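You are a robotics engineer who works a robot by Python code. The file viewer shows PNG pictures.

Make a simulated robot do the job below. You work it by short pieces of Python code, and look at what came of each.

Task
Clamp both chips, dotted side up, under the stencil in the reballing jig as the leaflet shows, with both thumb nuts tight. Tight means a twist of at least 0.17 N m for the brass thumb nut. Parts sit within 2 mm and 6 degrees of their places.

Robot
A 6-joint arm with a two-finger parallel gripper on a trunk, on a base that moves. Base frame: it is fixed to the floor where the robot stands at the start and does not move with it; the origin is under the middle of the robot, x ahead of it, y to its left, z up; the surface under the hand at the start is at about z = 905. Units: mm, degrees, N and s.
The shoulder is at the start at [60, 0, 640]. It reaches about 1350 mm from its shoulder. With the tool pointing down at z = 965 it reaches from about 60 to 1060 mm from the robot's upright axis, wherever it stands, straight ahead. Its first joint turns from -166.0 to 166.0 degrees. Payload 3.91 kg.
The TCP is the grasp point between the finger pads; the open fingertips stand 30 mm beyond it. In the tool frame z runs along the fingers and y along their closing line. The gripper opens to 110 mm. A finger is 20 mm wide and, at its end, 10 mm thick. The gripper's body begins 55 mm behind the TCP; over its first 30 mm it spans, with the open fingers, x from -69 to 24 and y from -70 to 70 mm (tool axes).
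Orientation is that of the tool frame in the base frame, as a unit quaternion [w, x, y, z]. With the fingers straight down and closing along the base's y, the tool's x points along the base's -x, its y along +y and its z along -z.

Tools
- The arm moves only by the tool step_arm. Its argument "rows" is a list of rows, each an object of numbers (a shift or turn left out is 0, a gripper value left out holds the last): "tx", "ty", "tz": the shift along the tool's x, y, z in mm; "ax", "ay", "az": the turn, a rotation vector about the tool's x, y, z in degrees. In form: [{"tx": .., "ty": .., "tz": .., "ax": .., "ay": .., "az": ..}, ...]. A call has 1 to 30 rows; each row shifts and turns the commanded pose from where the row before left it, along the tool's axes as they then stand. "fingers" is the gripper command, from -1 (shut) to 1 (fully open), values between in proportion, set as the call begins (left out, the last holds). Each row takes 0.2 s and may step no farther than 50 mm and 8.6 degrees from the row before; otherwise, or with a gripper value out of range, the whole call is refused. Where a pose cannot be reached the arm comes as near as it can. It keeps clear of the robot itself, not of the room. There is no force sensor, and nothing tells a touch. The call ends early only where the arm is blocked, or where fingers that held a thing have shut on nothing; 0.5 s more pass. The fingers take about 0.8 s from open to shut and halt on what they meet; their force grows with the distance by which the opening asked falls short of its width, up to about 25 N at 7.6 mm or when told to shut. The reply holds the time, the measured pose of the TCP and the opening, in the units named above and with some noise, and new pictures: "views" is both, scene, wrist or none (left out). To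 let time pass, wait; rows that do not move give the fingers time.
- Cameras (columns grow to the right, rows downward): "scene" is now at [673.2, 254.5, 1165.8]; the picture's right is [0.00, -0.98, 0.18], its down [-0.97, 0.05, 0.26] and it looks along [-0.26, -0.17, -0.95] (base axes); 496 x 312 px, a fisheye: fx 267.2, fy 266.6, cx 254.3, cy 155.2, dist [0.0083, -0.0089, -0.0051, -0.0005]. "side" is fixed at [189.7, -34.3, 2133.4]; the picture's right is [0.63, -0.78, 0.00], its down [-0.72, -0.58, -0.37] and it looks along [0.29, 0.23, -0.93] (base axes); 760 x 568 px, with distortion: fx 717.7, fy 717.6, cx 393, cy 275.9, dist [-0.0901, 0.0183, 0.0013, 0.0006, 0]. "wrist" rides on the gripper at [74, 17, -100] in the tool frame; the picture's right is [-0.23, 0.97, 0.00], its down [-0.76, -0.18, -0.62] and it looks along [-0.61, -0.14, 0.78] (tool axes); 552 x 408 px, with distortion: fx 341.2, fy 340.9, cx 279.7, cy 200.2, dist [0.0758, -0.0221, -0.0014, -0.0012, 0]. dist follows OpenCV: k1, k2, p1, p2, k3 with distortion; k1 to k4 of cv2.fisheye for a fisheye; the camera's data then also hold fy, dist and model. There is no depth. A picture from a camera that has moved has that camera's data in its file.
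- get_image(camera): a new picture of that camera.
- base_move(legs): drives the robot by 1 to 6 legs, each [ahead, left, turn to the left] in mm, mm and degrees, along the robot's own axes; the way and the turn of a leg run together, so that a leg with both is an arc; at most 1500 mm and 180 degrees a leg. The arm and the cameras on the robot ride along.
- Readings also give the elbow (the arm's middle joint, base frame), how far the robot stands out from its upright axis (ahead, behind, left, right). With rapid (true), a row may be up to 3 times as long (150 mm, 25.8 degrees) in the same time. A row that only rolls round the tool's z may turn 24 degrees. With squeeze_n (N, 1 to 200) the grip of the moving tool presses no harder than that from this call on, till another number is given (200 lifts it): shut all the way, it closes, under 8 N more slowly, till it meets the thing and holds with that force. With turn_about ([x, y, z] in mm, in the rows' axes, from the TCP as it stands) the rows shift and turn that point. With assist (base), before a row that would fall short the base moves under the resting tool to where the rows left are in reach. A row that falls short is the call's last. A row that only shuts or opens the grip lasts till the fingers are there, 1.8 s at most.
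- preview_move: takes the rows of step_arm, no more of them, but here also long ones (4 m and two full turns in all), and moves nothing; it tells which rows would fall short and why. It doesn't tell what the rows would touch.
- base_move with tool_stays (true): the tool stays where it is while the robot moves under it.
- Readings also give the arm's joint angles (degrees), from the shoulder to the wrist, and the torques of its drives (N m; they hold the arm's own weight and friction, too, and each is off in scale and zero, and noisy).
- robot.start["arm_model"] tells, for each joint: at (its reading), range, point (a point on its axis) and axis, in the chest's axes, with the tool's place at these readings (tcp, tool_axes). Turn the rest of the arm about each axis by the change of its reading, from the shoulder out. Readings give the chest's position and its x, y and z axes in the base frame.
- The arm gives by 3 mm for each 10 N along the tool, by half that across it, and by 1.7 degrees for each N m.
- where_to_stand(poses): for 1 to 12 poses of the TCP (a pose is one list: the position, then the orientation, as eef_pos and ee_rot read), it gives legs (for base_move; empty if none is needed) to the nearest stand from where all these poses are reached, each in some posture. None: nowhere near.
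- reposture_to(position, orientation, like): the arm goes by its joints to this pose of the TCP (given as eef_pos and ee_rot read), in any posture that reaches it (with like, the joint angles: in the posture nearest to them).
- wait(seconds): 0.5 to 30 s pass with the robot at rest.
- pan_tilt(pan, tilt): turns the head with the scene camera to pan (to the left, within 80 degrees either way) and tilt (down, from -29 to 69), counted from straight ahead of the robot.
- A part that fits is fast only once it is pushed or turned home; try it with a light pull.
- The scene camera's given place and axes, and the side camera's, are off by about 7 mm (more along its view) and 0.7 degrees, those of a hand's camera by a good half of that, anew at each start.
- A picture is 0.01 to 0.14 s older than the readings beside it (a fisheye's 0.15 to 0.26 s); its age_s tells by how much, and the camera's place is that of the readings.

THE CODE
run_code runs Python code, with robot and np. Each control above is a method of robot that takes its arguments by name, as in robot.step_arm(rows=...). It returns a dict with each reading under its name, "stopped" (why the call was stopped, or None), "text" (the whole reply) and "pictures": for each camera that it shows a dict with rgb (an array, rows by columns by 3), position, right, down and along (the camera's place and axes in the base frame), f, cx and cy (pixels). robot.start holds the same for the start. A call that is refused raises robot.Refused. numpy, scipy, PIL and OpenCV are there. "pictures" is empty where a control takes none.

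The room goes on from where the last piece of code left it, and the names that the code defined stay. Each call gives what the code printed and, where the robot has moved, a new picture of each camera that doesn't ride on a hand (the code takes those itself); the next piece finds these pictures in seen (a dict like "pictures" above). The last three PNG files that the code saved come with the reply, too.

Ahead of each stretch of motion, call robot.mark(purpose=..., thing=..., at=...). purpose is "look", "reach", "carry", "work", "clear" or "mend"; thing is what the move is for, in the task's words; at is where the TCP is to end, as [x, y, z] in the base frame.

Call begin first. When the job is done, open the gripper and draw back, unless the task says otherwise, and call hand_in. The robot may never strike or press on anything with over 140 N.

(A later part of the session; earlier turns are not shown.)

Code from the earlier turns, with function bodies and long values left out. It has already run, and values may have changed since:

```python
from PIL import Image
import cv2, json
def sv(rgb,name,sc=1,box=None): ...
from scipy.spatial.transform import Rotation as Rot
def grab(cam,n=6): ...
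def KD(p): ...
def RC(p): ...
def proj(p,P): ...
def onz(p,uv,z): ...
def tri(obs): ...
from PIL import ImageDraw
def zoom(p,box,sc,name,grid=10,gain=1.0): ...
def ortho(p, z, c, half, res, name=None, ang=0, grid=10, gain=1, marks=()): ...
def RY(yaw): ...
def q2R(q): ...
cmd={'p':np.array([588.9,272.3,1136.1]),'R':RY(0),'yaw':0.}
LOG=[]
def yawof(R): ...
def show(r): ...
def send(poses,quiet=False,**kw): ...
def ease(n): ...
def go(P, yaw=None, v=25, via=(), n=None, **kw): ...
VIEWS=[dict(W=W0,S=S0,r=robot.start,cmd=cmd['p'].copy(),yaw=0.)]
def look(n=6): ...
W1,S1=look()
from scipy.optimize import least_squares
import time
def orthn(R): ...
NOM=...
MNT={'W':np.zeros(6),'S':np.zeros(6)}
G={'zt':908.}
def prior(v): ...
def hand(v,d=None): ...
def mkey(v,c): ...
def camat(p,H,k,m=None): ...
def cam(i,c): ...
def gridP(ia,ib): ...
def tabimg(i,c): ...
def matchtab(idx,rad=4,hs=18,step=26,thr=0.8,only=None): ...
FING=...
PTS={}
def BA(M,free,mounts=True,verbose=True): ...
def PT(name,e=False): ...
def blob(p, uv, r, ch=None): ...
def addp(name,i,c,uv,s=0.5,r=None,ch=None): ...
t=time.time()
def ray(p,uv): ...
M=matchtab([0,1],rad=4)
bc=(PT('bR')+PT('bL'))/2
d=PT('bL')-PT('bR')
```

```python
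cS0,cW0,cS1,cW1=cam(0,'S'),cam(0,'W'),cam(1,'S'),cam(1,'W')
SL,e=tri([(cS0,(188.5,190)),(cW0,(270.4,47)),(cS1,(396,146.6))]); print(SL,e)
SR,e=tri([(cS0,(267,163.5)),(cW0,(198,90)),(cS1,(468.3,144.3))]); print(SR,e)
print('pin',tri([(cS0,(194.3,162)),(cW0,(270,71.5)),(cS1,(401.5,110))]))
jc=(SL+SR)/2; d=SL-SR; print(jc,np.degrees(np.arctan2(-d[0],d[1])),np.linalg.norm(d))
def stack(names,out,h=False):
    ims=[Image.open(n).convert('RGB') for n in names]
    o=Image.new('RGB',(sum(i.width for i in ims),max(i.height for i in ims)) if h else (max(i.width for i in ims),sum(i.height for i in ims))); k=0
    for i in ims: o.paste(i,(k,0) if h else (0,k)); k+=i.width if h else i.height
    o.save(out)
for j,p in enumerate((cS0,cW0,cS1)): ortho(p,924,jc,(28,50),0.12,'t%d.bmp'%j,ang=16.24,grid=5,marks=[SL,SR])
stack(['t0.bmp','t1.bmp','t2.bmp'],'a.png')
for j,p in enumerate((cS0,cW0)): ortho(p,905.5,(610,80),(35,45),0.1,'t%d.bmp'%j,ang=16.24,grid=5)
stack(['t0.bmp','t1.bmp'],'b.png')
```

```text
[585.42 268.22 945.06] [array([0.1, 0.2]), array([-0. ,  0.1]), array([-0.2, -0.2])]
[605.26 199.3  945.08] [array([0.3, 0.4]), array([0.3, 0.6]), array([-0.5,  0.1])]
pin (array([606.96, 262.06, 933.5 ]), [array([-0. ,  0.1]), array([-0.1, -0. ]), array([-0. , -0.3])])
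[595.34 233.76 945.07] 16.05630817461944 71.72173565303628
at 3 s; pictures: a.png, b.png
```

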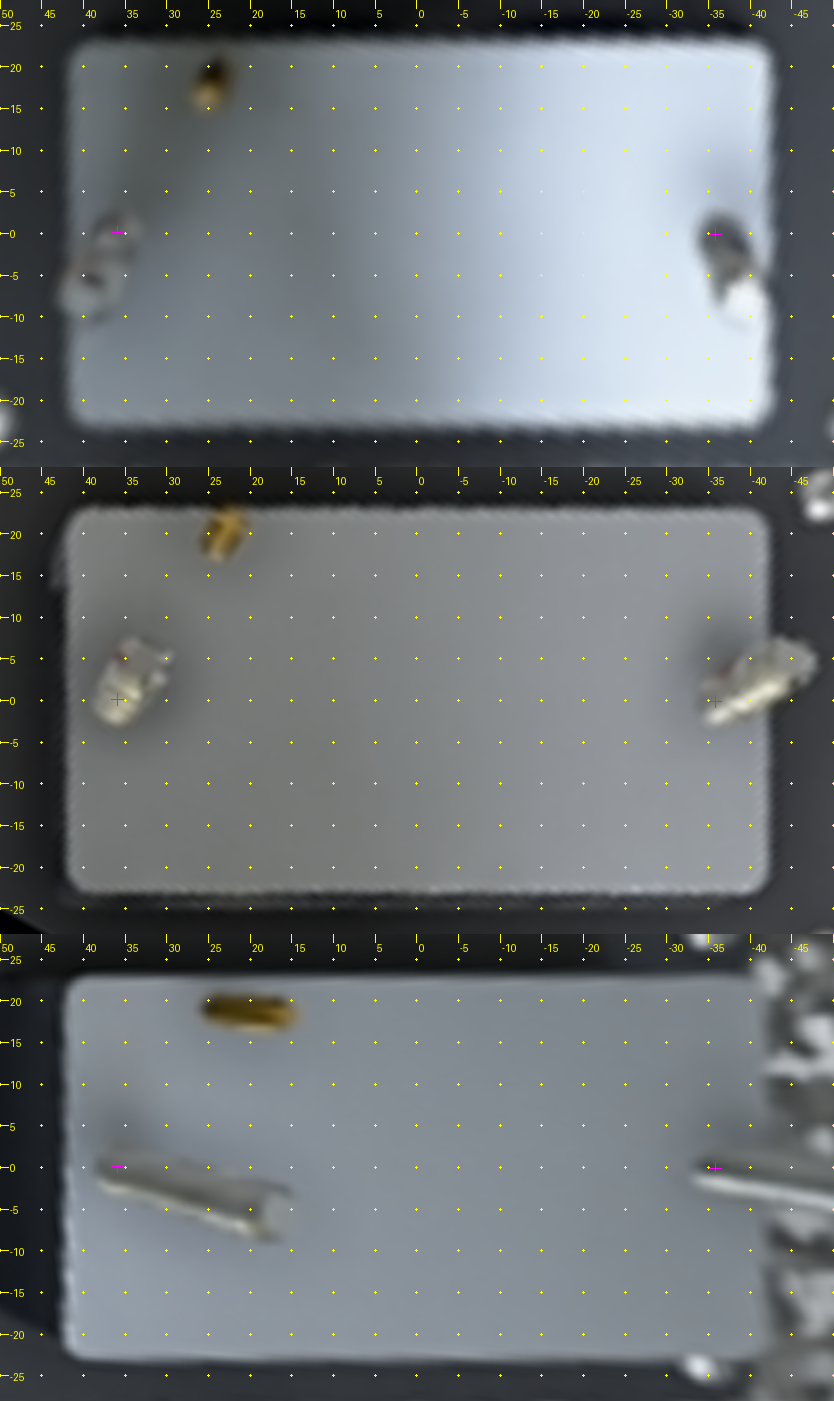

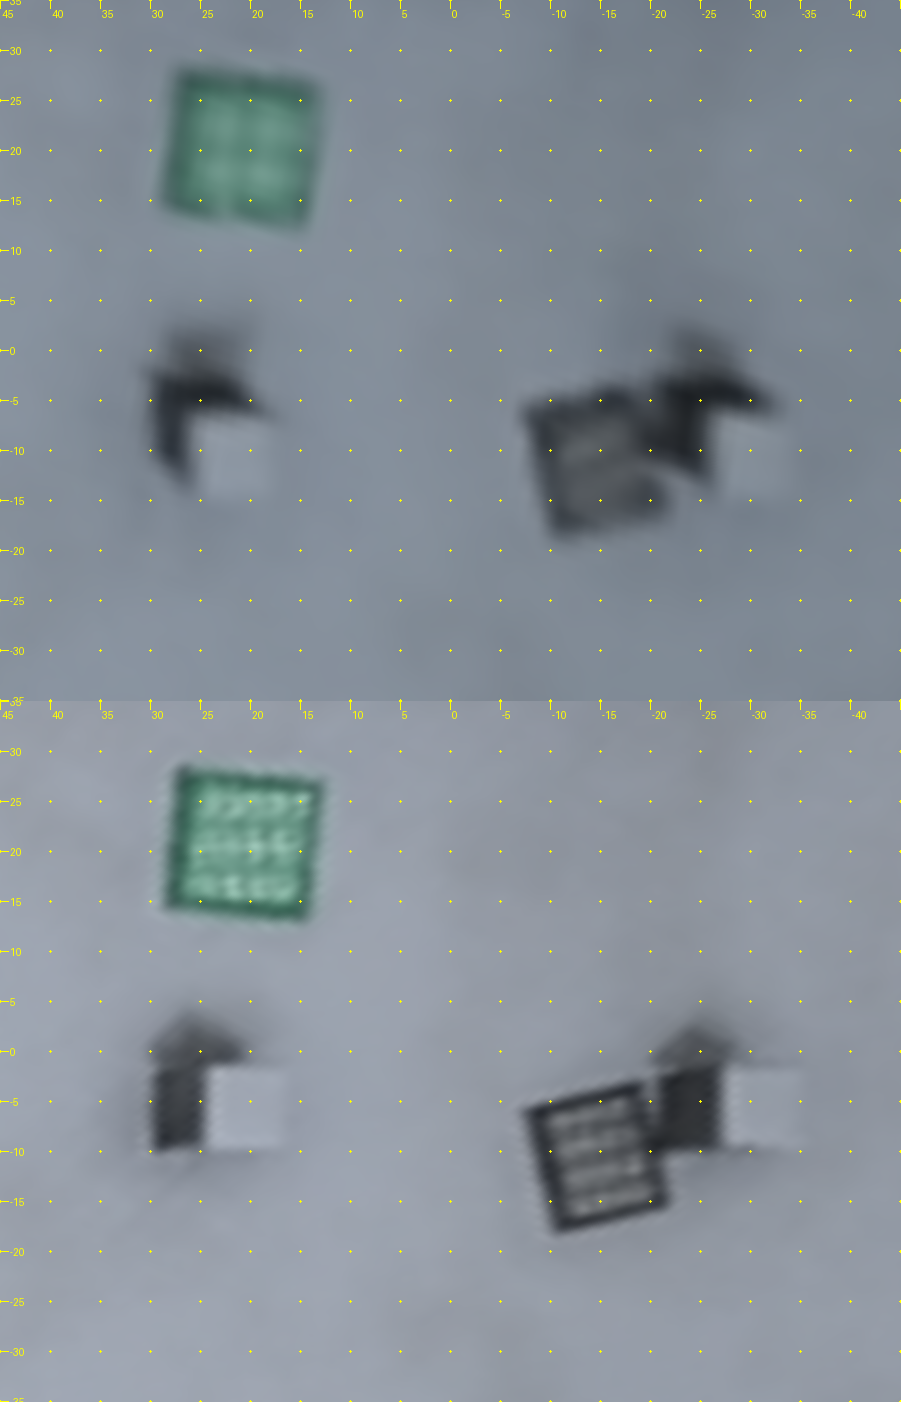

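```python
def fw(w): return 2*w/110-1
def loc(refs=None,mounts=False,thr=0.8):
    i=len(VIEWS)-1
    if refs is None:
        c=[j for j in range(2,i) if VIEWS[j].get('ref')]; refs=[0,1]+c
    m=matchtab(refs+[i],rad=8,only=[i],thr=thr); BA(m,[i],False,False)
    m=matchtab(refs+[i],rad=3,only=[i],thr=thr,step=18); M.update(m)
    if mounts: BA(M,[j for j in range(i+1) if not VIEWS[j].get('skip')])
    else: BA(m,[i],False)
    return cam(i,'W'),cam(i,'S')
def both(name='a.png',i=-1):
    zoom(VIEWS[i]['W'],(0,0,552,300),2,'t0.bmp',20); zoom(VIEWS[i]['S'],(0,0,496,312),2,'t1.bmp',20,gain=1.3); stack(['t0.bmp','t1.bmp'],name)
JA=16.24; YG=JA-90
robot.mark(purpose='reach',thing='blue nest plate',at=[494.8,363.1,941])
r=go([494.8,363.3,958],YG,fingers=fw(63))
look(); cw,cs=loc(mounts=True); both()
for k in('bR','bL','bP'): print(k,*PT(k,True))
cT=camat(W1,(np.zeros(3),np.eye(3)),'W')
for uv in[(403.5,106.8),(412,104.7),(428,103.5),(440,116),(453,132),(473,134),(500,165),(548,222)]:
    d=ray(cT,uv)[0]; print(cT['position']+d*(10-cT['position'][0])/d[0])
```

```text
t 6.1 pos [495.7, 361.1, 959.7] cmd [494.8 363.3 958. ] yaw -73.74 zax [-0.18  0.14] grip 62.9 stop None
   q [-39.8, -2.8, 0.0, 104.7, 0.1, 77.9, 113.5] tau [0.17, -18.7, 0.12, -21.49, -0.34, 0.27, 0.66]
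n 412 med 0.16739749223477712 pts 0.13470050467383884 fing [-0.15 -0.39  0.67  0.65 -0.27 -0.29  0.33  0.11] zt 902.1631806552551
W [ 2.09  3.03 -0.37 -0.08  0.07 -0.06] sd [0.29 0.34 0.37 0.07 0.08 0.14]
S [ 1.69 -3.57  5.73  0.39 -0.12  0.04] sd [0.51 0.27 0.42 0.07 0.08 0.14]
0 [ 589.29  272.46 1135.76] -cmd [ 0.39  0.16 -0.34] yaw 0.00 zax [-0.1  -0.06] sd [0.37 0.39 0.4 ]
1 [ 499.31  366.31 1030.84] -cmd [ 0.31 -0.69  0.84] yaw 16.79 zax [0.15 0.05] sd [0.37 0.33 0.3 ]
2 [494.9  362.52 958.9 ] -cmd [ 0.1  -0.78  0.9 ] yaw -73.69 zax [-0.13  0.08] sd [0.35 0.4  0.39]
bR [504.97 328.23 918.91] [array([ 0., -0.]), array([-0.,  0.]), array([-0.1,  0. ])]
bL [484.83 397.43 919.  ] [array([-0., -0.]), array([-0., -0.]), array([0., 0.])]
bP [506.46 391.27 919.  ] [array([0.1, 0. ]), array([0., 0.]), array([-0.1, -0. ])]
[10.   55.03 29.71]
[10.   58.28 29.87]
[10.   63.62 27.92]
[10.   64.07 16.49]
[10.   63.91  4.21]
[10.   68.56  0.62]
[ 10.    68.05 -17.62]
[ 10.    66.97 -41.09]
at 6 s; pictures: scene, side, a.png
```

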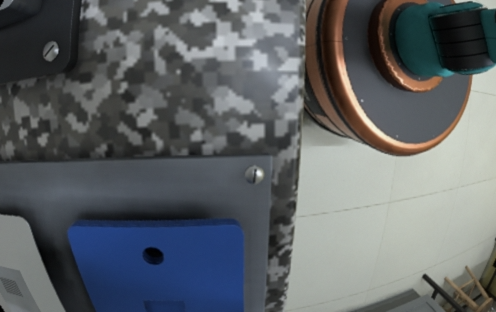

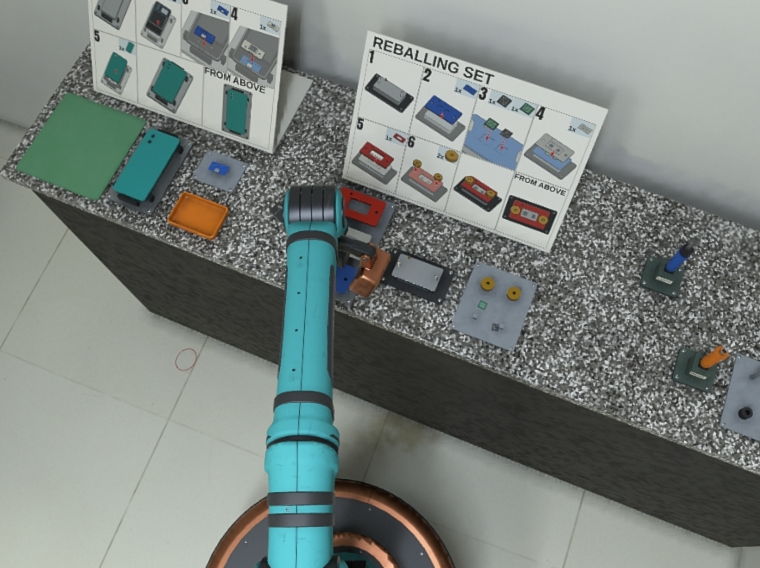

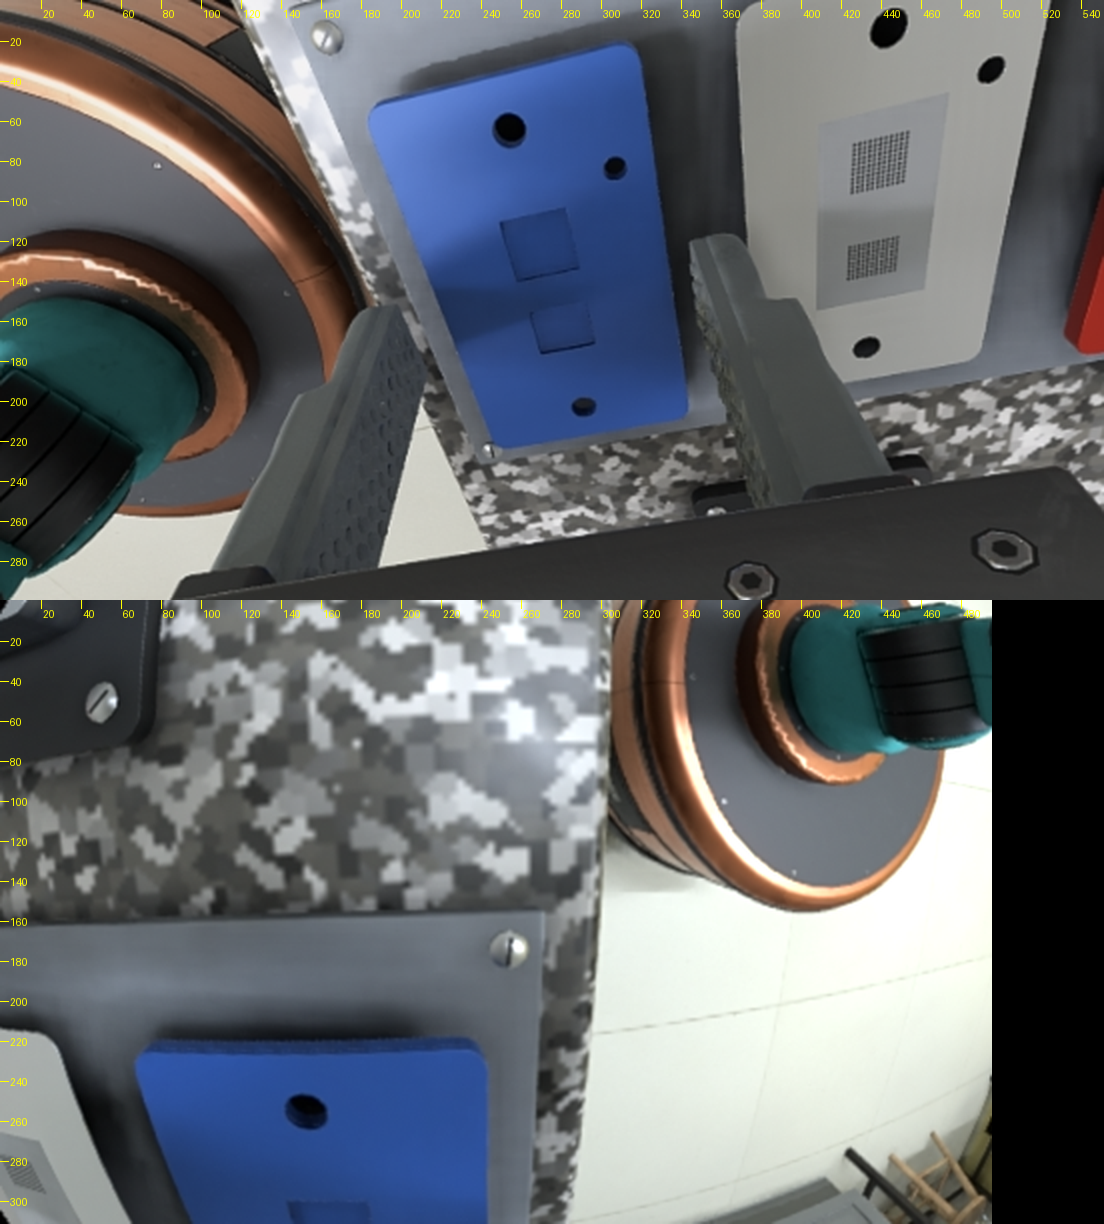

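```python
from scipy.ndimage import map_coordinates, gaussian_filter1d
def circ(c,r,n=24,a0=0,a1=360):
    t=np.radians(np.linspace(a0,a1,n,endpoint=False)); N=np.c_[np.cos(t),np.sin(t),0*t]; return np.c_[np.array(c)+r*N,np.c_[-N[:,1],N[:,0],0*t]]
def seg(a,b,n=12):
    a=np.array(a,float); b=np.array(b,float); return np.c_[np.linspace(a,b,n),np.tile((b-a)/np.linalg.norm(b-a),(n,1))]
def rect(c,hx,hy,m=1.5,n=12,sides='NSEW'):
    c=np.array(c,float); S={'N':([hx,-hy+m,0],[hx,hy-m,0]),'S':([-hx,hy-m,0],[-hx,-hy+m,0]),'W':([hx-m,hy,0],[-hx+m,hy,0]),'E':([-hx+m,-hy,0],[hx-m,-hy,0])}
    return np.vstack([seg(c+S[k][0],c+S[k][1],n) for k in sides])
def edges(p,P,T,rad):
    uv=proj(p,P); t=proj(p,P+0.05*T)-uv; t/=np.linalg.norm(t,axis=1,keepdims=True); n=np.c_[t[:,1],-t[:,0]]
    s=np.arange(-rad-1,rad+1.01,0.1); Q=uv[:,None]+s[None,:,None]*n[:,None]
    pr=np.stack([map_coordinates(p['rgb'][...,c],[Q[...,1],Q[...,0]],order=3,mode='nearest') for c in range(3)],-1)
    g=np.linalg.norm(gaussian_filter1d(pr,5,axis=1,order=1),axis=-1)*10; g[:,np.abs(s)>rad]=0
    k=g.argmax(1); h,w=p['rgb'].shape[:2]
    ok=(g.max(1)>4)&(np.abs(s[k])<rad-.15)&(uv[:,0]>3)&(uv[:,0]<w-4)&(uv[:,1]>3)&(uv[:,1]<h-4)
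    return uv+s[k][:,None]*n,n,ok
def objR(x): return Rot.from_euler('ZYX',[x[3],x[4],x[5]],degrees=True).as_matrix()
def fit(obs,x0,free=(0,1,2,3),rads=(4,2.5,1.5),name=None,sc=4):
    # obs: [(camera, model)], x=(x,y,z,yaw,pitch,roll,grow)
    x=np.r_[np.array(x0,float),np.zeros(7-len(x0))]; free=list(free)
    def W(x,m): R=objR(x); return x[:3]+(m[:,:3]+x[6]*np.c_[m[:,4],-m[:,3],0*m[:,3]])@R.T,m[:,3:]@R.T
    for rad in rads:
        E=[edges(p,*W(x,m),rad) for p,m in obs]
        def f(y):
            z=x.copy(); z[free]+=y
            return np.concatenate([((proj(p,W(z,m)[0])-e)*n).sum(1)[ok] for (p,m),(e,n,ok) in zip(obs,E)])
        s=least_squares(f,np.zeros(len(free)),loss='cauchy',f_scale=0.15*rad,diff_step=None,x_scale=1.); x[free]+=s.x
    if name:
        for j,(p,m) in enumerate(obs): overlay(p,W(x,m)[0],'t%d.bmp'%j,sc)
        stack(['t%d.bmp'%j for j in range(len(obs))],name,True)
    print('fit',x,'med px %.2f'%np.median(np.abs(s.fun)),'n',len(s.fun)); return x
def overlay(p,P,name,sc=4,mg=14,gain=1.2):
    uv=proj(p,P); h,w=p['rgb'].shape[:2]; lo=np.clip(uv.min(0)-mg,0,[w-20,h-20]).astype(int); hi=np.clip(uv.max(0)+mg,20,[w,h]).astype(int)
    im=zoom(p,(*lo,*hi),sc,name,10,gain=gain); d=ImageDraw.Draw(im)
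    for u in (uv-lo+.5)*sc: d.ellipse([u[0]-1,u[1]-1,u[0]+1,u[1]+1],fill='magenta')
    im.save(name)
addp('bL',2,'W',(254,64),r=11,ch=2); addp('bP',2,'W',(306.7,83),r=9,ch=2); addp('bR',2,'W',(291.3,203),r=9,ch=2); addp('bR',2,'S',(152.7,255),r=14,ch=2)
addp('sP',2,'W',(495,34),r=11); addp('sR',2,'W',(432.5,173),r=10)
BA(M,[0,1,2])
for k in('bR','bL','bP','sR','sP'): print(k,*PT(k,True))
HOLES=np.vstack([circ((0,36,0),3.2),circ((0,-36,0),3.2),circ((19,24,0),2.35)])
PLATE=np.vstack([HOLES,rect((0,0,0),27,46,6,16)])
cw,cs=cam(2,'W'),cam(2,'S')
xb=fit([(cw,PLATE),(cs,PLATE)],[*(PT('bR')+PT('bL'))/2,JA],range(6),name='a.png')
print(fit([(cs,rect((0,0,0),27,46,6,16,'E'))],xb-[0,0,4,0,0,0,0],[2],rads=(2,1.5)))
P,R=hand(VIEWS[2]); print(R.T@(xb[:3]-P))
```

```text
n 412 med 0.17755780284658174 pts 2.5106794362042533 fing [-0.18 -0.38  0.65  0.66 -0.22 -0.34  0.37  0.06] zt 902.2501859942745
W [ 2.11  2.93 -0.32 -0.11  0.05 -0.07] sd [0.27 0.33 0.37 0.07 0.08 0.14]
S [ 1.7  -3.57  5.73  0.36 -0.13  0.03] sd [0.5  0.27 0.41 0.07 0.08 0.14]
0 [ 589.31  272.47 1135.79] -cmd [ 0.41  0.17 -0.31] yaw -0.03 zax [-0.12 -0.09] sd [0.37 0.39 0.4 ]
1 [ 499.4   366.35 1030.91] -cmd [ 0.4  -0.65  0.91] yaw 16.76 zax [0.14 0.03] sd [0.36 0.32 0.3 ]
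2 [494.79 362.48 958.8 ] -cmd [-0.01 -0.82  0.8 ] yaw -73.63 zax [-0.07  0.05] sd [0.34 0.39 0.38]
bR [504.17 327.96 918.01] [array([0.6, 0.1]), array([-0.4, -2. ]), array([-0.1,  0.5]), array([-1.9, -0.8]), array([-8.9,  0.8])]
bL [484.98 397.48 919.07] [array([-0.1, -0.1]), array([-0.,  0.]), array([ 0., -0.]), array([-0.2,  0.1])]
bP [506.61 391.3  919.1 ] [array([ 0., -0.]), array([0.1, 0.1]), array([-0.1, -0. ]), array([-0.2,  0.1])]
sR [574.41 348.39 915.64] [array([-0.1, -0. ]), array([-0., -0.]), array([ 0.1, -0.1]), array([-0.1,  0.1])]
sP [575.86 411.35 915.7 ] [array([-0.1, -0. ]), array([-0.1, -0. ]), array([-0.1, -0. ]), array([-0.3,  0.2])]
fit [495.18 362.53 918.38  16.21   0.19  -0.33   0.  ] med px 0.18 n 157
fit [495.18 362.53 913.76  16.21   0.19  -0.33   0.  ] med px 0.65 n 16
[495.18 362.53 913.76  16.21   0.19  -0.33   0.  ]
[-0.11  0.43 40.42]
at 6 s; pictures: a.png
```

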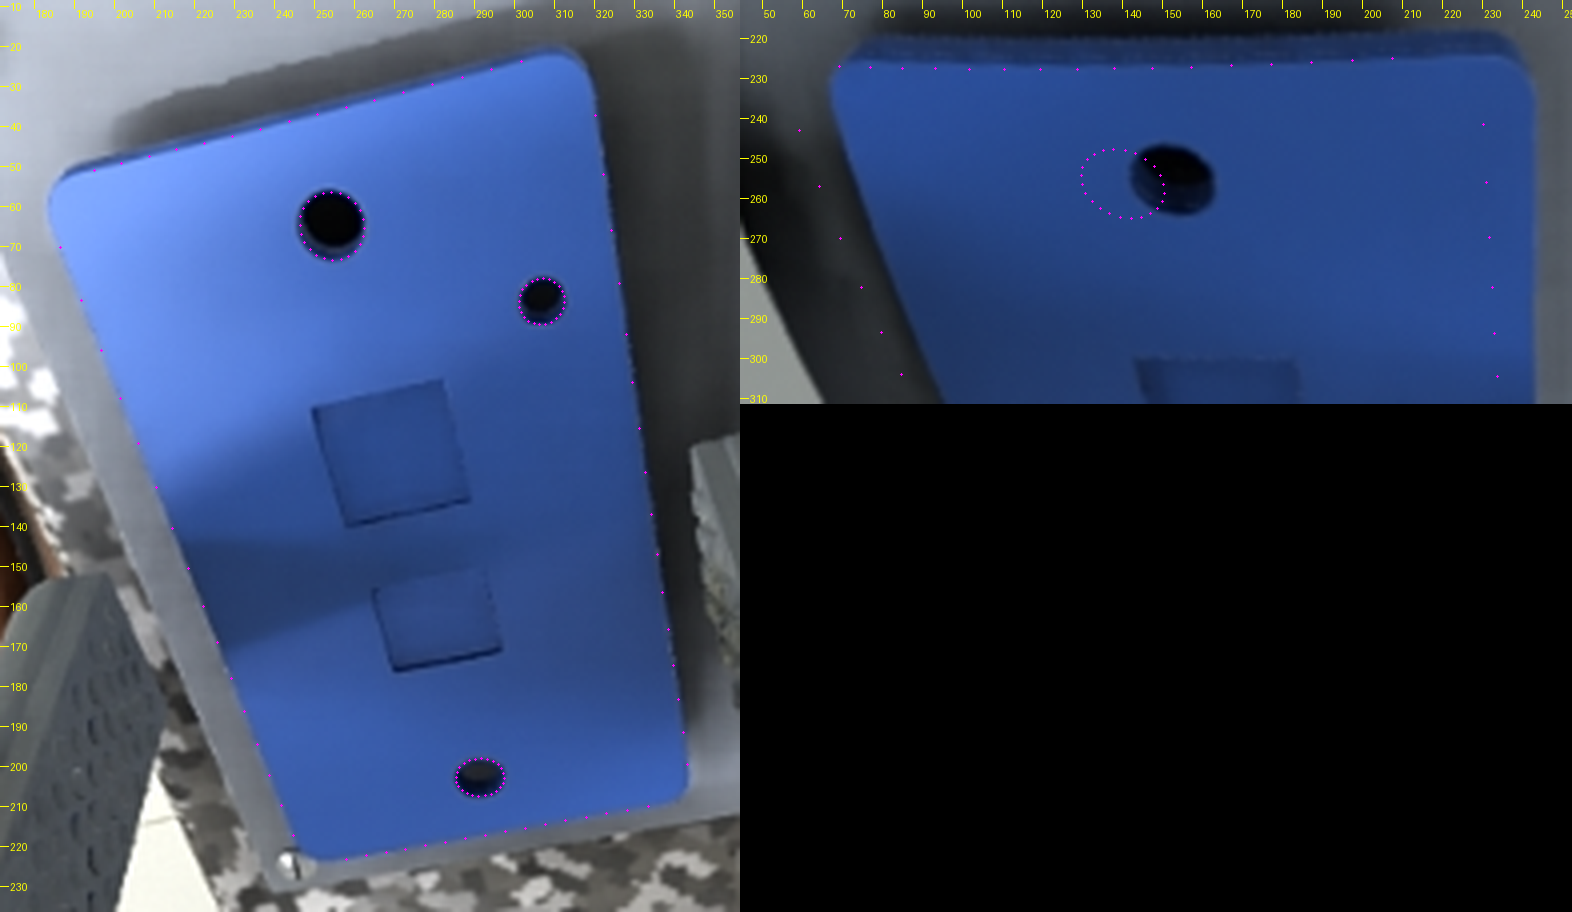

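```python
for v in VIEWS:
    P,R=hand(v); p=v['S']; print(v['r']['head pan, tilt'],R.T@(p['position']-P),Rot.from_matrix((RC(p)@R).T@NOM['S'][1]).as_rotvec(degrees=True),p['age_s'])
print({k:len(v) for k,v in M.items() if k[1][0]==2})
print(r['text'])
for i in range(5):
    p=robot.get_image(camera='scene')['pictures']['scene']; p['rgb']=p['rgb'].astype(float); print(p['age_s'],blob(p,(152.7,255),14,2))
```

```text
[-10.1, 15.0] [-83.84 -17.97 -30.15] [-0.05 -0.01 -0.13] 0.166
[-10.1, 15.0] [-84.46 -18.06 -30.58] [-0.05  0.03 -0.14] 0.188
[-10.1, 15.0] [-84.37 -18.45 -30.48] [ 0.    0.12 -0.04] 0.171
{((1, 'W'), (2, 'W')): 17, ((1, 'S'), (2, 'W')): 10}
time_s: 6.1
eef_pos: [495.7, 361.1, 959.7]
ee_rot: [-0.002, 0.6, 0.8, 0.0]
grip_width: 62.9
joint angles: [-39.8, -2.8, 0.0, 104.7, 0.1, 77.9, 113.5]
joint torques: [0.17, -18.7, 0.12, -21.49, -0.34, 0.27, 0.66]
elbow: [73.0, 8.0, 1238.1]
joints allow a turn about the tool's z of: [50.0, -280.0]
robot x, y, heading: [-3.5, -3.0, -0.0]
stands out: [559.0, 305.0, 462.0, 305.0]
chest position: [61.1, 1.1, 638.5]
chest axes: [[1.0, 0.0, -0.0023], [0.0, 1.0, -0.0012], [0.0023, 0.0012, 1.0]]
head pan, tilt: [-10.1, 15.0]
0.171 [152.8  255.46]
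0.171 [152.81 255.46]
0.171 [152.81 255.45]
0.171 [152.81 255.45]
0.171 [152.82 255.46]
at 6 s; pictures: none, as the robot has not moved
```

```python
for j in(1,2): VIEWS[j]['sk']='S%d'%j; NOM['S%d'%j]=NOM['S']; MNT['S%d'%j]=MNT['S'].copy()
m=matchtab([0,1,2],rad=20,only=[2]); print({k:len(v) for k,v in m.items()}); M.update(m); BA(M,[0,1,2],verbose=False)
m=matchtab([0,1,2],rad=4,only=[2],step=14); print({k:len(v) for k,v in m.items()}); M.update(m); BA(M,[0,1,2])
for k in('bR','bL','bP','sR','sP'): print(k,*PT(k,True))
for j in range(3):
    p=cam(j,'S'); g=VIEWS[j]['S']; print(p['position']-g['position'],Rot.from_matrix(RC(p).T@RC(g)).as_rotvec(degrees=True))
```

```text
{((1, 'W'), (2, 'S')): 9, ((1, 'W'), (2, 'W')): 5, ((2, 'S'), (2, 'W')): 1, ((1, 'S'), (2, 'W')): 3}
{((1, 'W'), (2, 'S')): 37, ((1, 'W'), (2, 'W')): 27, ((1, 'S'), (2, 'S')): 5, ((1, 'S'), (2, 'W')): 18}
n 473 med 0.08429876154448823 pts 0.1463821627069494 fing [-0.15 -0.4   0.66  0.62 -0.27 -0.27  0.29  0.08] zt 902.1852201298872
W [ 2.28  2.84 -0.32 -0.13 -0.   -0.1 ] sd [0.28 0.33 0.37 0.07 0.08 0.14]
S [ 1.15 -3.34  5.61  0.37 -0.1   0.02] sd [0.55 0.31 0.41 0.07 0.09 0.14]
S1 [ 1.54 -3.53  5.74  0.36 -0.14  0.02] sd [0.5  0.27 0.41 0.07 0.08 0.14]
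S2 [ 1.82  1.26  4.64  0.41 -0.17 -1.04] sd [0.73 0.35 0.42 0.17 0.38 0.15]
0 [ 589.03  272.43 1135.87] -cmd [ 0.13  0.13 -0.23] yaw -0.02 zax [-0.05 -0.1 ] sd [0.37 0.39 0.4 ]
1 [ 499.51  366.4  1030.94] -cmd [ 0.51 -0.6   0.94] yaw 16.76 zax [0.13 0.02] sd [0.36 0.33 0.3 ]
2 [494.96 362.47 958.69] -cmd [ 0.16 -0.83  0.69] yaw -73.62 zax [-0.08  0.1 ] sd [0.34 0.39 0.38]
bR [505.3  328.36 918.98] [array([ 0., -0.]), array([0. , 0.1]), array([-0.1,  0. ]), array([-0.1,  0. ]), array([ 0.1, -0. ])]
bL [485.14 397.58 919.02] [array([-0., -0.]), array([-0.,  0.]), array([0., 0.]), array([-0.1,  0. ])]
bP [506.79 391.4  919.05] [array([0.1, 0. ]), array([0. , 0.1]), array([-0.1, -0. ]), array([-0.1, -0. ])]
sR [574.64 348.51 915.61] [array([-0.1, -0. ]), array([-0. , -0.1]), array([ 0., -0.]), array([-0.,  0.])]
sP [576.08 411.5  915.66] [array([-0., -0.]), array([-0.1, -0. ]), array([-0.1, -0. ]), array([-0.,  0.])]
[-1.01 -3.6  -5.27] [-0.43 -0.16 -0.14]
[-0.43 -3.94 -6.  ] [-0.36 -0.27 -0.15]
[ 1.11  2.21 -5.  ] [-0.34  0.32  1.01]
at 6 s; pictures: none, as the robot has not moved
```

```python
def look(n=5,wait=0.5):
    rs=[LOG[-1][2]]
    if wait: rs.append(robot.wait(seconds=wait))
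    v=dict(W=grab('wrist',n),S=grab('scene',n),r=rs[-1],cmd=cmd['p'].copy(),yaw=cmd['yaw'],Rc=cmd['R'].copy()); VIEWS.append(v)
    if wait: show(rs[-1])
    return v['W'],v['S']
def prior(v):
    r=v['r']; Rs=[q2R(r['ee_rot'])]+[RC(v[c]).T@NOM[c][1] for c in 'WS']; R=orthn(sum(Rs))
    return np.mean([np.array(r['eef_pos'])]+[v[c]['position']-R@NOM[c][0] for c in 'WS'],0),R
def drop(i):
    VIEWS[i]['skip']=True
    for k in list(M):
        if k[0][0]==i or k[1][0]==i: del M[k]
    for k in PTS: PTS[k]=[o for o in PTS[k] if o[0]!=i]
drop(2); del MNT['S2']; VIEWS[2]['sk']='S'
for j in(0,1):
    v=VIEWS[j]; P,R=hand(v); v['pr']=prior(v); v['d']=np.r_[P-v['pr'][0],Rot.from_matrix(R@v['pr'][1].T).as_rotvec(degrees=True)]; print(v['d'])
look()
addp('bL',3,'W',(254,64),r=11,ch=2); addp('bP',3,'W',(306.7,83),r=9,ch=2); addp('bR',3,'W',(291.3,203),r=9,ch=2); addp('bR',3,'S',proj(cam(3,'S'),PT('bR')),r=14,ch=2)
addp('sP',3,'W',(495,34),r=11); addp('sR',3,'W',(432.5,173),r=10)
cw,cs=loc(mounts=True)
for k in('bR','bL','bP','sR','sP'): print(k,*PT(k,True))
print(PTS['bR'][-1])
xb=fit([(cw,PLATE),(cs,PLATE)],[*(PT('bR')+PT('bL'))/2,JA],range(6),name='a.png')
fit([(cs,rect((0,0,0),27,46,6,16,'E'))],xb-[0,0,4,0,0,0,0],[2],rads=(2,1.5))
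P,R=hand(VIEWS[3]); print(R.T@(xb[:3]-P))
```

```text
[-0.43 -0.03 -0.17 -0.05 -0.05 -0.07]
[-0.22 -0.35 -0.25 -0.03  0.   -0.12]
t 6.6 pos [495.9, 361.1, 959.7] cmd [494.8 363.3 958. ] yaw -73.58 zax [-0.18  0.14] grip 62.9 stop None
   q [-39.8, -2.8, 0.0, 104.7, 0.1, 77.9, 113.4] tau [-0.11, -18.64, -0.37, -21.08, -0.26, 0.3, 0.74]
n 412 med 0.09033925988610808 pts 1.6349841786539443 fing [-0.08 -0.51  0.67  0.5  -0.34  0.02  0.14  0.28] zt 903.7161129171087
W [ 2.49  2.71 -0.37 -0.15 -0.05 -0.19] sd [0.28 0.33 0.37 0.07 0.08 0.14]
S [ 1.78 -2.83  5.2   0.4  -0.11 -0.05] sd [0.55 0.3  0.41 0.07 0.08 0.14]
S1 [ 2.28 -3.23  5.26  0.35 -0.17 -0.07] sd [0.5  0.27 0.41 0.07 0.08 0.14]
0 [ 589.28  272.6  1135.87] -cmd [ 0.38  0.3  -0.23] yaw 0.10 zax [-0.09 -0.06] sd [0.37 0.39 0.4 ]
1 [ 499.85  366.24 1031.4 ] -cmd [ 0.85 -0.76  1.4 ] yaw 16.86 zax [0.09 0.  ] sd [0.36 0.33 0.3 ]
3 [495.28 361.96 959.53] -cmd [ 0.48 -1.34  1.53] yaw -73.56 zax [-0.14  0.13] sd [0.34 0.39 0.38]
bR [504.69 328.19 919.85] [array([0.4, 0.1]), array([-0.2, -1.2]), array([-0.2,  0.4]), array([-1.2, -0.5]), array([-5.8,  0.1])]
bL [485.01 397.22 920.5 ] [array([-0., -0.]), array([0. , 0.1]), array([0., 0.]), array([-0.2,  0. ])]
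bP [506.59 391.14 920.51] [array([0.1, 0. ]), array([0.1, 0.1]), array([-0.1, -0. ]), array([-0.1, -0. ])]
sR [574.3  348.64 917.07] [array([-0.1, -0. ]), array([-0., -0.]), array([ 0. , -0.1]), array([-0.1,  0.1])]
sP [575.53 411.37 917.14] [array([-0., -0.]), array([-0.1, -0. ]), array([-0.1, -0.1]), array([-0.1,  0.1])]
(3, 'S', array([151.01, 258.77]), 0.25)
fit [495.24 362.68 920.53  16.45  -0.11   0.37   0.  ] med px 0.17 n 159
fit [495.24 362.68 916.55  16.45  -0.11   0.37   0.  ] med px 0.15 n 16
[ 0.59  0.23 39.  ]
at 7 s; pictures: scene, side, a.png
```

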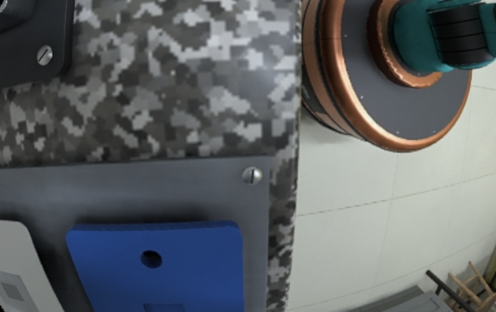

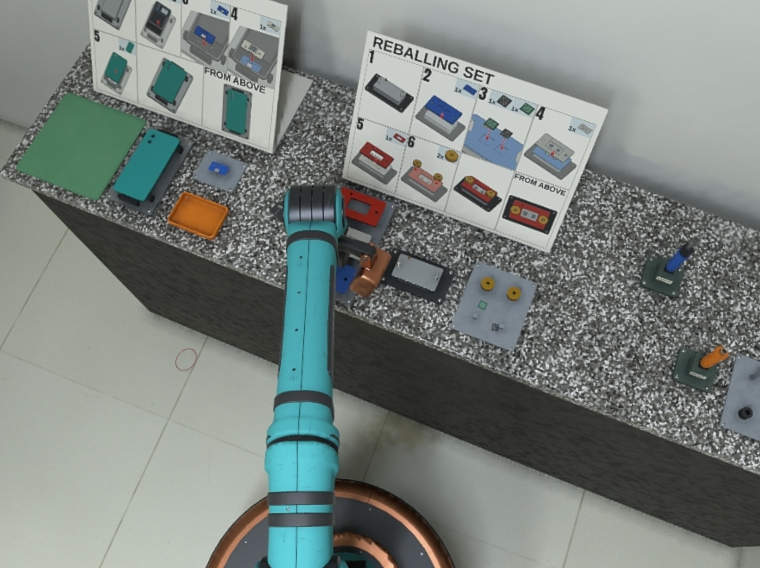

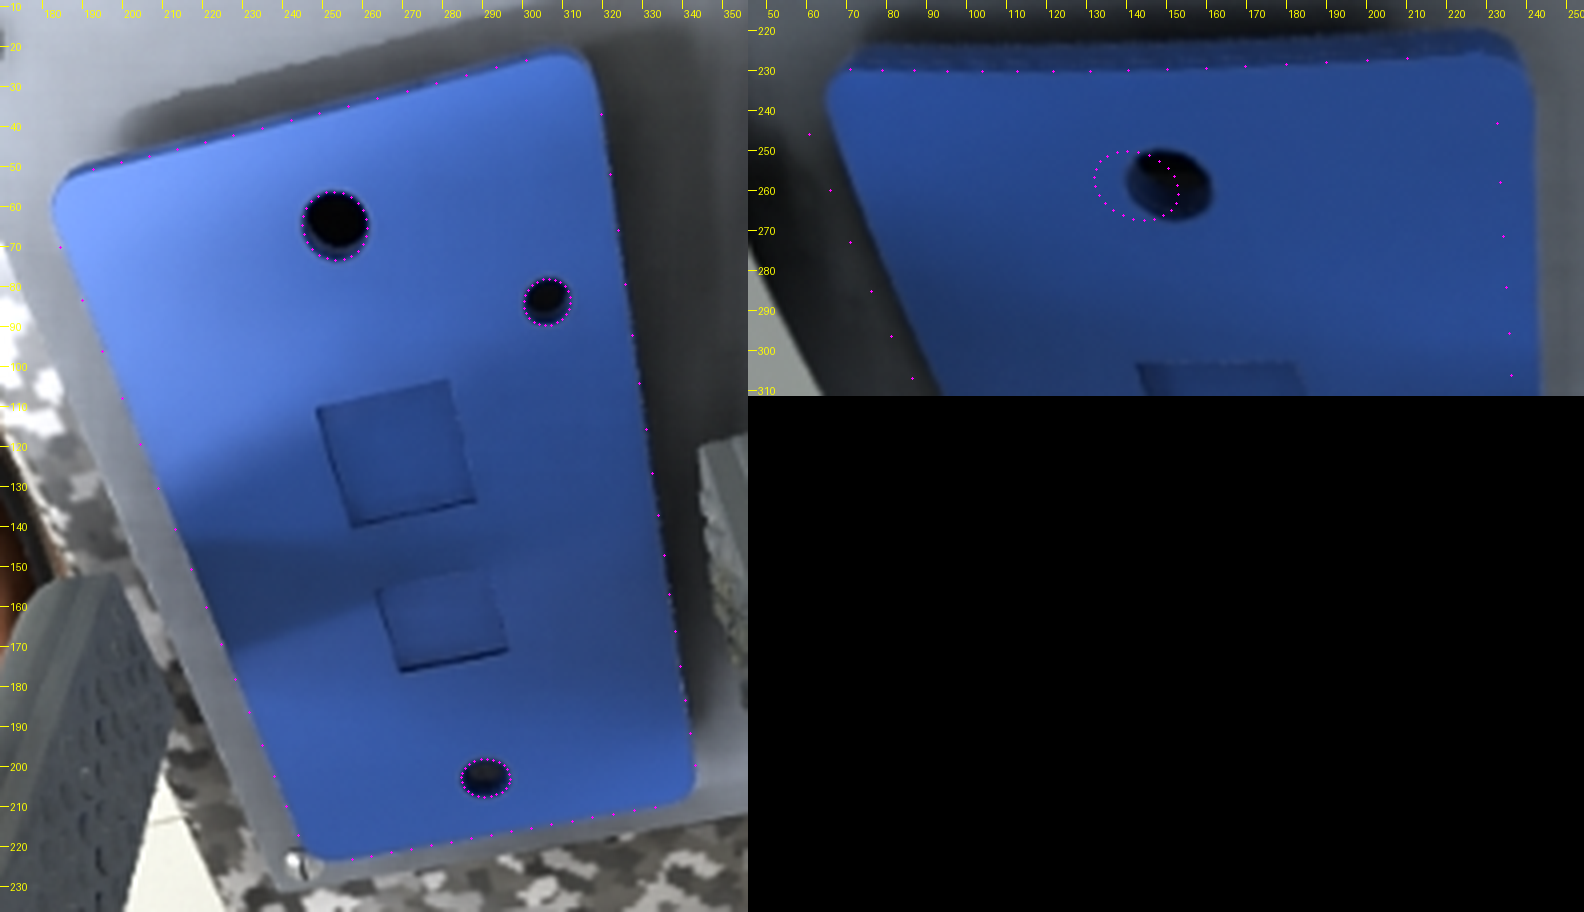

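```python
def own(j): VIEWS[j]['sk']='S%d'%j; NOM['S%d'%j]=NOM['S']; MNT['S%d'%j]=MNT['S'].copy()
own(3)
m=matchtab([0,1,3],rad=20,only=[3]); print({k:len(v) for k,v in m.items()}); M.update(m); BA(M,[0,1,3],verbose=False)
m=matchtab([0,1,3],rad=4,only=[3],step=10); print({k:len(v) for k,v in m.items()}); M.update(m); BA(M,[0,1,3])
for k in('bR','bL','bP','sR','sP'): print(k,*PT(k,True))
for j in(0,1,3):
    p=cam(j,'S'); g=camat({},hand(VIEWS[j]),'S',np.zeros(6)); print(p['position']-g['position'],Rot.from_matrix(RC(p).T@RC(g)).as_rotvec(degrees=True))
    print(VIEWS[j]['W']['position'],VIEWS[j]['S']['position'])
print(VIEWS[2]['W']['position'],VIEWS[2]['S']['position'])
a=np.vstack([VIEWS[j]['S']['rgb'][290:,310:380] for j in(0,1,2,3)]); sv(a,'a.png',8)
```

```text
{((1, 'W'), (3, 'S')): 8, ((1, 'W'), (3, 'W')): 4, ((3, 'S'), (3, 'W')): 1, ((1, 'S'), (3, 'S')): 1, ((1, 'S'), (3, 'W')): 4}
{((1, 'W'), (3, 'S')): 71, ((1, 'W'), (3, 'W')): 49, ((3, 'S'), (3, 'W')): 1, ((1, 'S'), (3, 'S')): 16, ((1, 'S'), (3, 'W')): 34}
n 556 med 0.08644866241490291 pts 0.1484201540184627 fing [-0.1  -0.48  0.67  0.53 -0.36 -0.04  0.14  0.24] zt 903.6241946411676
W [ 2.45  2.78 -0.37 -0.14 -0.03 -0.16] sd [0.28 0.33 0.37 0.07 0.08 0.14]
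S [ 1.89 -3.07  5.17  0.37 -0.14 -0.04] sd [0.55 0.31 0.41 0.07 0.08 0.14]
S1 [ 2.22 -3.24  5.31  0.37 -0.17 -0.05] sd [0.5  0.27 0.41 0.07 0.08 0.14]
S3 [ 2.53 -0.19  5.16  0.42 -0.27  0.03] sd [0.65 0.31 0.42 0.14 0.31 0.15]
0 [ 589.31  272.71 1135.92] -cmd [ 0.41  0.41 -0.18] yaw 0.07 zax [-0.09 -0.1 ] sd [0.37 0.39 0.4 ]
1 [ 499.84  366.19 1031.4 ] -cmd [ 0.84 -0.81  1.4 ] yaw 16.85 zax [0.1  0.01] sd [0.36 0.33 0.3 ]
3 [495.26 361.9  959.49] -cmd [ 0.46 -1.4   1.49] yaw -73.55 zax [-0.12  0.14] sd [0.34 0.39 0.38]
bR [505.29 328.31 920.38] [array([ 0., -0.]), array([0. , 0.1]), array([-0.1,  0.1]), array([ 0., -0.]), array([ 0.2, -0.1])]
bL [485.04 397.19 920.42] [array([-0., -0.]), array([-0. ,  0.1]), array([0., 0.]), array([-0.1, -0.1])]
bP [506.62 391.1  920.44] [array([0.1, 0. ]), array([0. , 0.1]), array([-0.1,  0. ]), array([-0.1, -0.1])]
sR [574.34 348.56 916.99] [array([-0.1, -0. ]), array([-0. , -0.1]), array([ 0. , -0.1]), array([-0.1,  0.1])]
sP [575.6  411.31 917.06] [array([-0., -0.]), array([-0.1, -0. ]), array([-0.1, -0. ]), array([-0.,  0.])]
[-1.89 -3.08 -5.17] [-0.37 -0.14  0.04]
[ 516.8  289.5 1236.5] [ 673.2  254.5 1165.8]
[-1.18 -3.74 -5.31] [-0.3  -0.26  0.05]
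[ 424.   362.  1131.1] [ 585.4  373.4 1061.7]
[-0.91  2.38 -5.15] [-0.38  0.33 -0.03]
[ 490.7  436.7 1060.1] [501.2 276.4 989.2]
[ 490.5  436.6 1060.1] [500.9 276.3 989.2]
at 7 s; pictures: a.png
```

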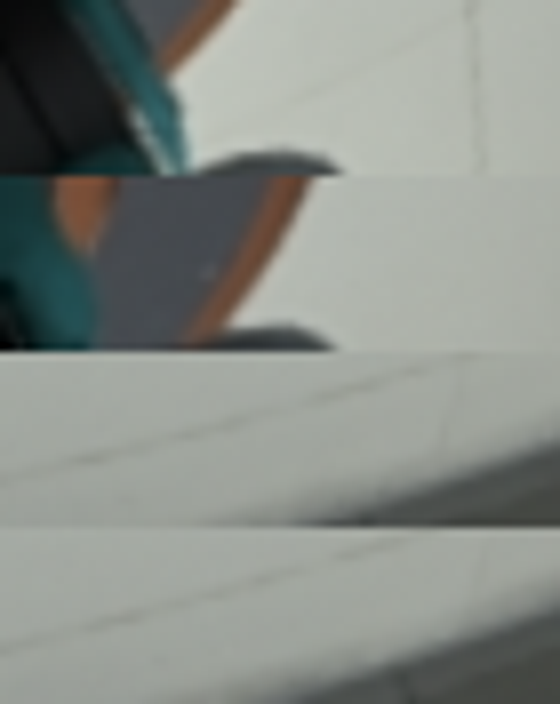

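```python
DIST=[('bR','bL',72.),('sR','sL',72.)]
def BA(M,free,mounts=True,verbose=True):
    full=mounts is True
    mk=list(MNT) if full else list(mounts or [])
    for v in VIEWS: hand(v)
    x0=np.concatenate([MNT[k] for k in mk]+[VIEWS[i]['d'] for i in free]+([[G['zt']]] if full else []))
    def nrm(k,uv): p=VIEWS[k[0]][k[1]]; return ray(p,uv)@RC(p).T
    pre=[(k0,k1,nrm(k0,m[:,:2]),nrm(k1,m[:,2:4]),m[:,4]) for (k0,k1),m in M.items()]
    pts={n:[((i,c),nrm((i,c),uv)[0],s) for i,c,uv,s in o] for n,o in PTS.items() if len(o)>1 and (full or any(q[0] in free for q in o))}
    keys=set([q[0] for q in pre]+[q[1] for q in pre]+[q[0] for o in pts.values() for q in o])
    def f(x,parts=False):
        mm=dict(MNT); mm.update({k:x[6*j:6*j+6] for j,k in enumerate(mk)}); o=6*len(mk)
        dd={i:x[o+6*j:o+6*j+6] for j,i in enumerate(free)}; zt=x[-1] if full else G['zt']
        Cs={}; XS={}
        for i,c in keys:
            v=VIEWS[i]; q=camat({},hand(v,dd.get(i)),mkey(v,c),mm[mkey(v,c)]); Cs[i,c]=(q['position'],np.array([q['right'],q['down'],q['along']]))
        def hit(k,n): c,R=Cs[k]; d=n@R; return c[:2]+d[:,:2]*((zt-c[2])/d[:,2])[:,None]
        r1=np.concatenate([((hit(k0,a)-hit(k1,b))/s[:,None]/0.06).ravel() for k0,k1,a,b,s in pre]+[[]])
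        r2=[[]]
        for nm,ob in pts.items():
            ds=np.array([n@Cs[k][1] for k,n,s in ob]); cs=np.array([Cs[k][0] for k,n,s in ob]); w=np.array([VIEWS[k[0]][k[1]]['f']/s for k,n,s in ob])
            Mx=np.eye(3)-ds[:,:,None]*ds[:,None,:]; X=np.linalg.solve(Mx.sum(0),np.einsum('nij,nj->i',Mx,cs))
            w=w/np.linalg.norm(X-cs,axis=1); Mw=Mx*(w**2)[:,None,None]; X=np.linalg.solve(Mw.sum(0),np.einsum('nij,nj->i',Mw,cs)); XS[nm]=X
            r2.append((np.einsum('nij,nj->ni',Mx,X-cs)*w[:,None]).ravel())
        r2=np.concatenate(r2)
        r3=np.concatenate([(proj(camat(VIEWS[0][k[0]],(np.zeros(3),np.eye(3)),k,mm[k]),P)-uv)/0.7 for k,P,uv in FING]+[[(np.linalg.norm(XS[a]-XS[b])-d)/0.03 for a,b,d in DIST]]) if full else np.zeros(0)
        r4=np.concatenate([mm[k]/[4,4,4,.5,.5,.5] if k=='W' else mm[k]/[8,8,8,.8,.8,.8] if k=='S' else (mm[k]-mm['S'])/[2,2,.5,.1,.1,.1] for k in mk]+[dd[i]/[.5,.5,.5,.12,.12,.12] for i in free])
        if parts: return r1,r2,r3,r4
        rob=lambda r: np.sign(r)*np.sqrt(np.log1p((r/2)**2))*2
        return np.r_[rob(r1),rob(r2),r3,r4]
    x0=least_squares(lambda x:np.concatenate(f(x,True)),x0,loss='soft_l1',f_scale=5,x_scale='jac',max_nfev=15).x
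    s=least_squares(f,x0,x_scale='jac',max_nfev=40); x=s.x
    for j,k in enumerate(mk): MNT[k]=x[6*j:6*j+6]
    for j,i in enumerate(free): VIEWS[i]['d']=x[6*len(mk)+6*j:6*len(mk)+6*j+6]
    if full: G['zt']=x[-1]
    if verbose:
        r1,r2,r3,r4=f(x,True)
        print('n',{c:sum(len(v) for k,v in M.items() if k[1]==(free[-1],c)) for c in 'WS'},'med %.2f'%(np.median(np.abs(r1)) if len(r1) else 0),'pts %.2f'%(np.sqrt(np.mean(r2**2)) if len(r2) else 0),'fing',r3*.7,'zt %.2f'%G['zt'])
        for j,k in enumerate(mk): print(k,MNT[k])
        for j,i in enumerate(free):
            P,R=hand(VIEWS[i]); print(i,P,'-cmd',P-VIEWS[i]['cmd'],'yaw %.2f'%yawof(R),'zax',np.degrees(R[:2,2]),'d',VIEWS[i]['d'])
REFS=[0,1]
def loc(full=False,thr=0.8):
    i=len(VIEWS)-1; own(i); refs=[j for j in REFS if j!=i]
    m=matchtab(refs+[i],rad=12,only=[i],thr=thr); BA(m,[i],['S%d'%i],False)
    m=matchtab(refs+[i],rad=3,only=[i],thr=thr,step=16); M.update(m)
    if full: BA(M,[j for j in range(i+1) if not VIEWS[j].get('skip')])
    else: BA(m,[i],['S%d'%i])
    return cam(i,'W'),cam(i,'S')
BA(M,[0,1,3])
cw=cam(3,'W'); xb=fit([(cw,PLATE)],[*(PT('bR')+PT('bL'))/2,JA],range(4))
P,R=hand(VIEWS[3]); print('in tool',R.T@(xb[:3]-P))
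tgt=cmd['p']+(xb[:3]+[0,0,23]-P); print(tgt)
assert np.linalg.norm((tgt-cmd['p'])[:2])<1.5
r=go(tgt,v=8)
r=send([(cmd['p'],cmd['R'])],fingers=-1,squeeze_n=15)
look(); cw,cs=loc(); both()
def inhand(x,i=-1):
    P,R=hand(VIEWS[i]); return R.T@(x[:3]-P),R.T@objR(x)
PL2=PLATE[~((np.abs(PLATE[:,0])>26)&(PLATE[:,1]<13))]
xb2=fit([(cw,PL2)],xb,range(6)); print(inhand(xb2)[0])
```

```text
n {'W': 84, 'S': 87} med 0.27 pts 0.19 fing [-0.02 -0.46  0.74  0.52 -0.38  0.05  0.12  0.31 -0.   -0.17] zt 902.95
W [ 2.52  2.82 -0.39 -0.12 -0.05 -0.16]
S [ 1.47 -3.21  5.31  0.38 -0.15 -0.05]
S1 [ 1.82 -3.35  5.47  0.38 -0.18 -0.05]
S3 [ 1.89 -0.29  5.36  0.44 -0.16 -0.  ]
0 [ 589.41  272.53 1136.19] -cmd [0.51 0.23 0.09] yaw 0.08 zax [-0.1  -0.09] d [-0.04  0.07  0.15 -0.04 -0.    0.03]
1 [ 499.67  366.16 1031.38] -cmd [ 0.67 -0.84  1.38] yaw 16.87 zax [0.08 0.02] d [-0.06 -0.59  0.18 -0.02  0.05 -0.01]
3 [495.33 362.1  959.25] -cmd [ 0.53 -1.2   1.25] yaw -73.57 zax [-0.13  0.13] d [ 0.1   0.51 -0.33 -0.02 -0.03 -0.02]
fit [495.35 362.58 919.64  16.43   0.     0.     0.  ] med px 0.10 n 136
in tool [ 0.34  0.22 39.61]
[494.83 363.78 941.39]
t 7.6 pos [495.4, 362.9, 942.2] cmd [494.83 363.78 941.39] yaw -73.58 zax [-0.18  0.14] grip 62.9 stop None
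   q [-39.8, -2.4, 0.0, 106.2, 0.1, 76.1, 113.4] tau [-0.73, -18.75, -0.34, -20.58, -0.25, 0.22, 0.77]
t 8.5 pos [495.7, 363.2, 942.4] cmd [494.83 363.78 941.39] yaw -73.58 zax [-0.16 -0.02] grip 53.4 stop None
   q [-39.8, -2.3, 0.0, 106.1, 0.1, 76.4, 113.5] tau [-0.14, -19.22, 0.11, -21.74, -0.23, 0.29, 0.81]
t 9.0 pos [495.7, 363.1, 942.5] cmd [494.83 363.78 941.39] yaw -73.58 zax [-0.16 -0.02] grip 53.4 stop None
   q [-39.8, -2.3, 0.0, 106.1, 0.1, 76.3, 113.4] tau [-0.45, -19.53, -0.27, -20.68, -0.31, 0.34, 0.76]
code9:31: RuntimeWarning: overflow encountered in multiply
  ju=np.gradient(uv[...,0]); jv=np.gradient(uv[...,1]); mmpx=RES/np.sqrt(np.abs(ju[0]*jv[1]-ju[1]*jv[0])+1e-9)
code9:31: RuntimeWarning: invalid value encountered in subtract
  ju=np.gradient(uv[...,0]); jv=np.gradient(uv[...,1]); mmpx=RES/np.sqrt(np.abs(ju[0]*jv[1]-ju[1]*jv[0])+1e-9)
n {'W': 0, 'S': 22} med 0.47 pts 0.00 fing [] zt 902.95
S4 [ 2.   -0.16  5.41  0.45 -0.12 -0.01]
4 [495.88 362.97 942.16] -cmd [ 1.05 -0.8   0.77] yaw -73.52 zax [-0.34 -0.01] d [ 0.17  0.09 -0.1   0.02  0.11 -0.03]
fit [495.4  362.95 920.66  16.36   0.08  -0.01   0.  ] med px 0.13 n 116
[ 0.08 -0.34 21.51]
at 9 s; pictures: scene, side, a.png
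```

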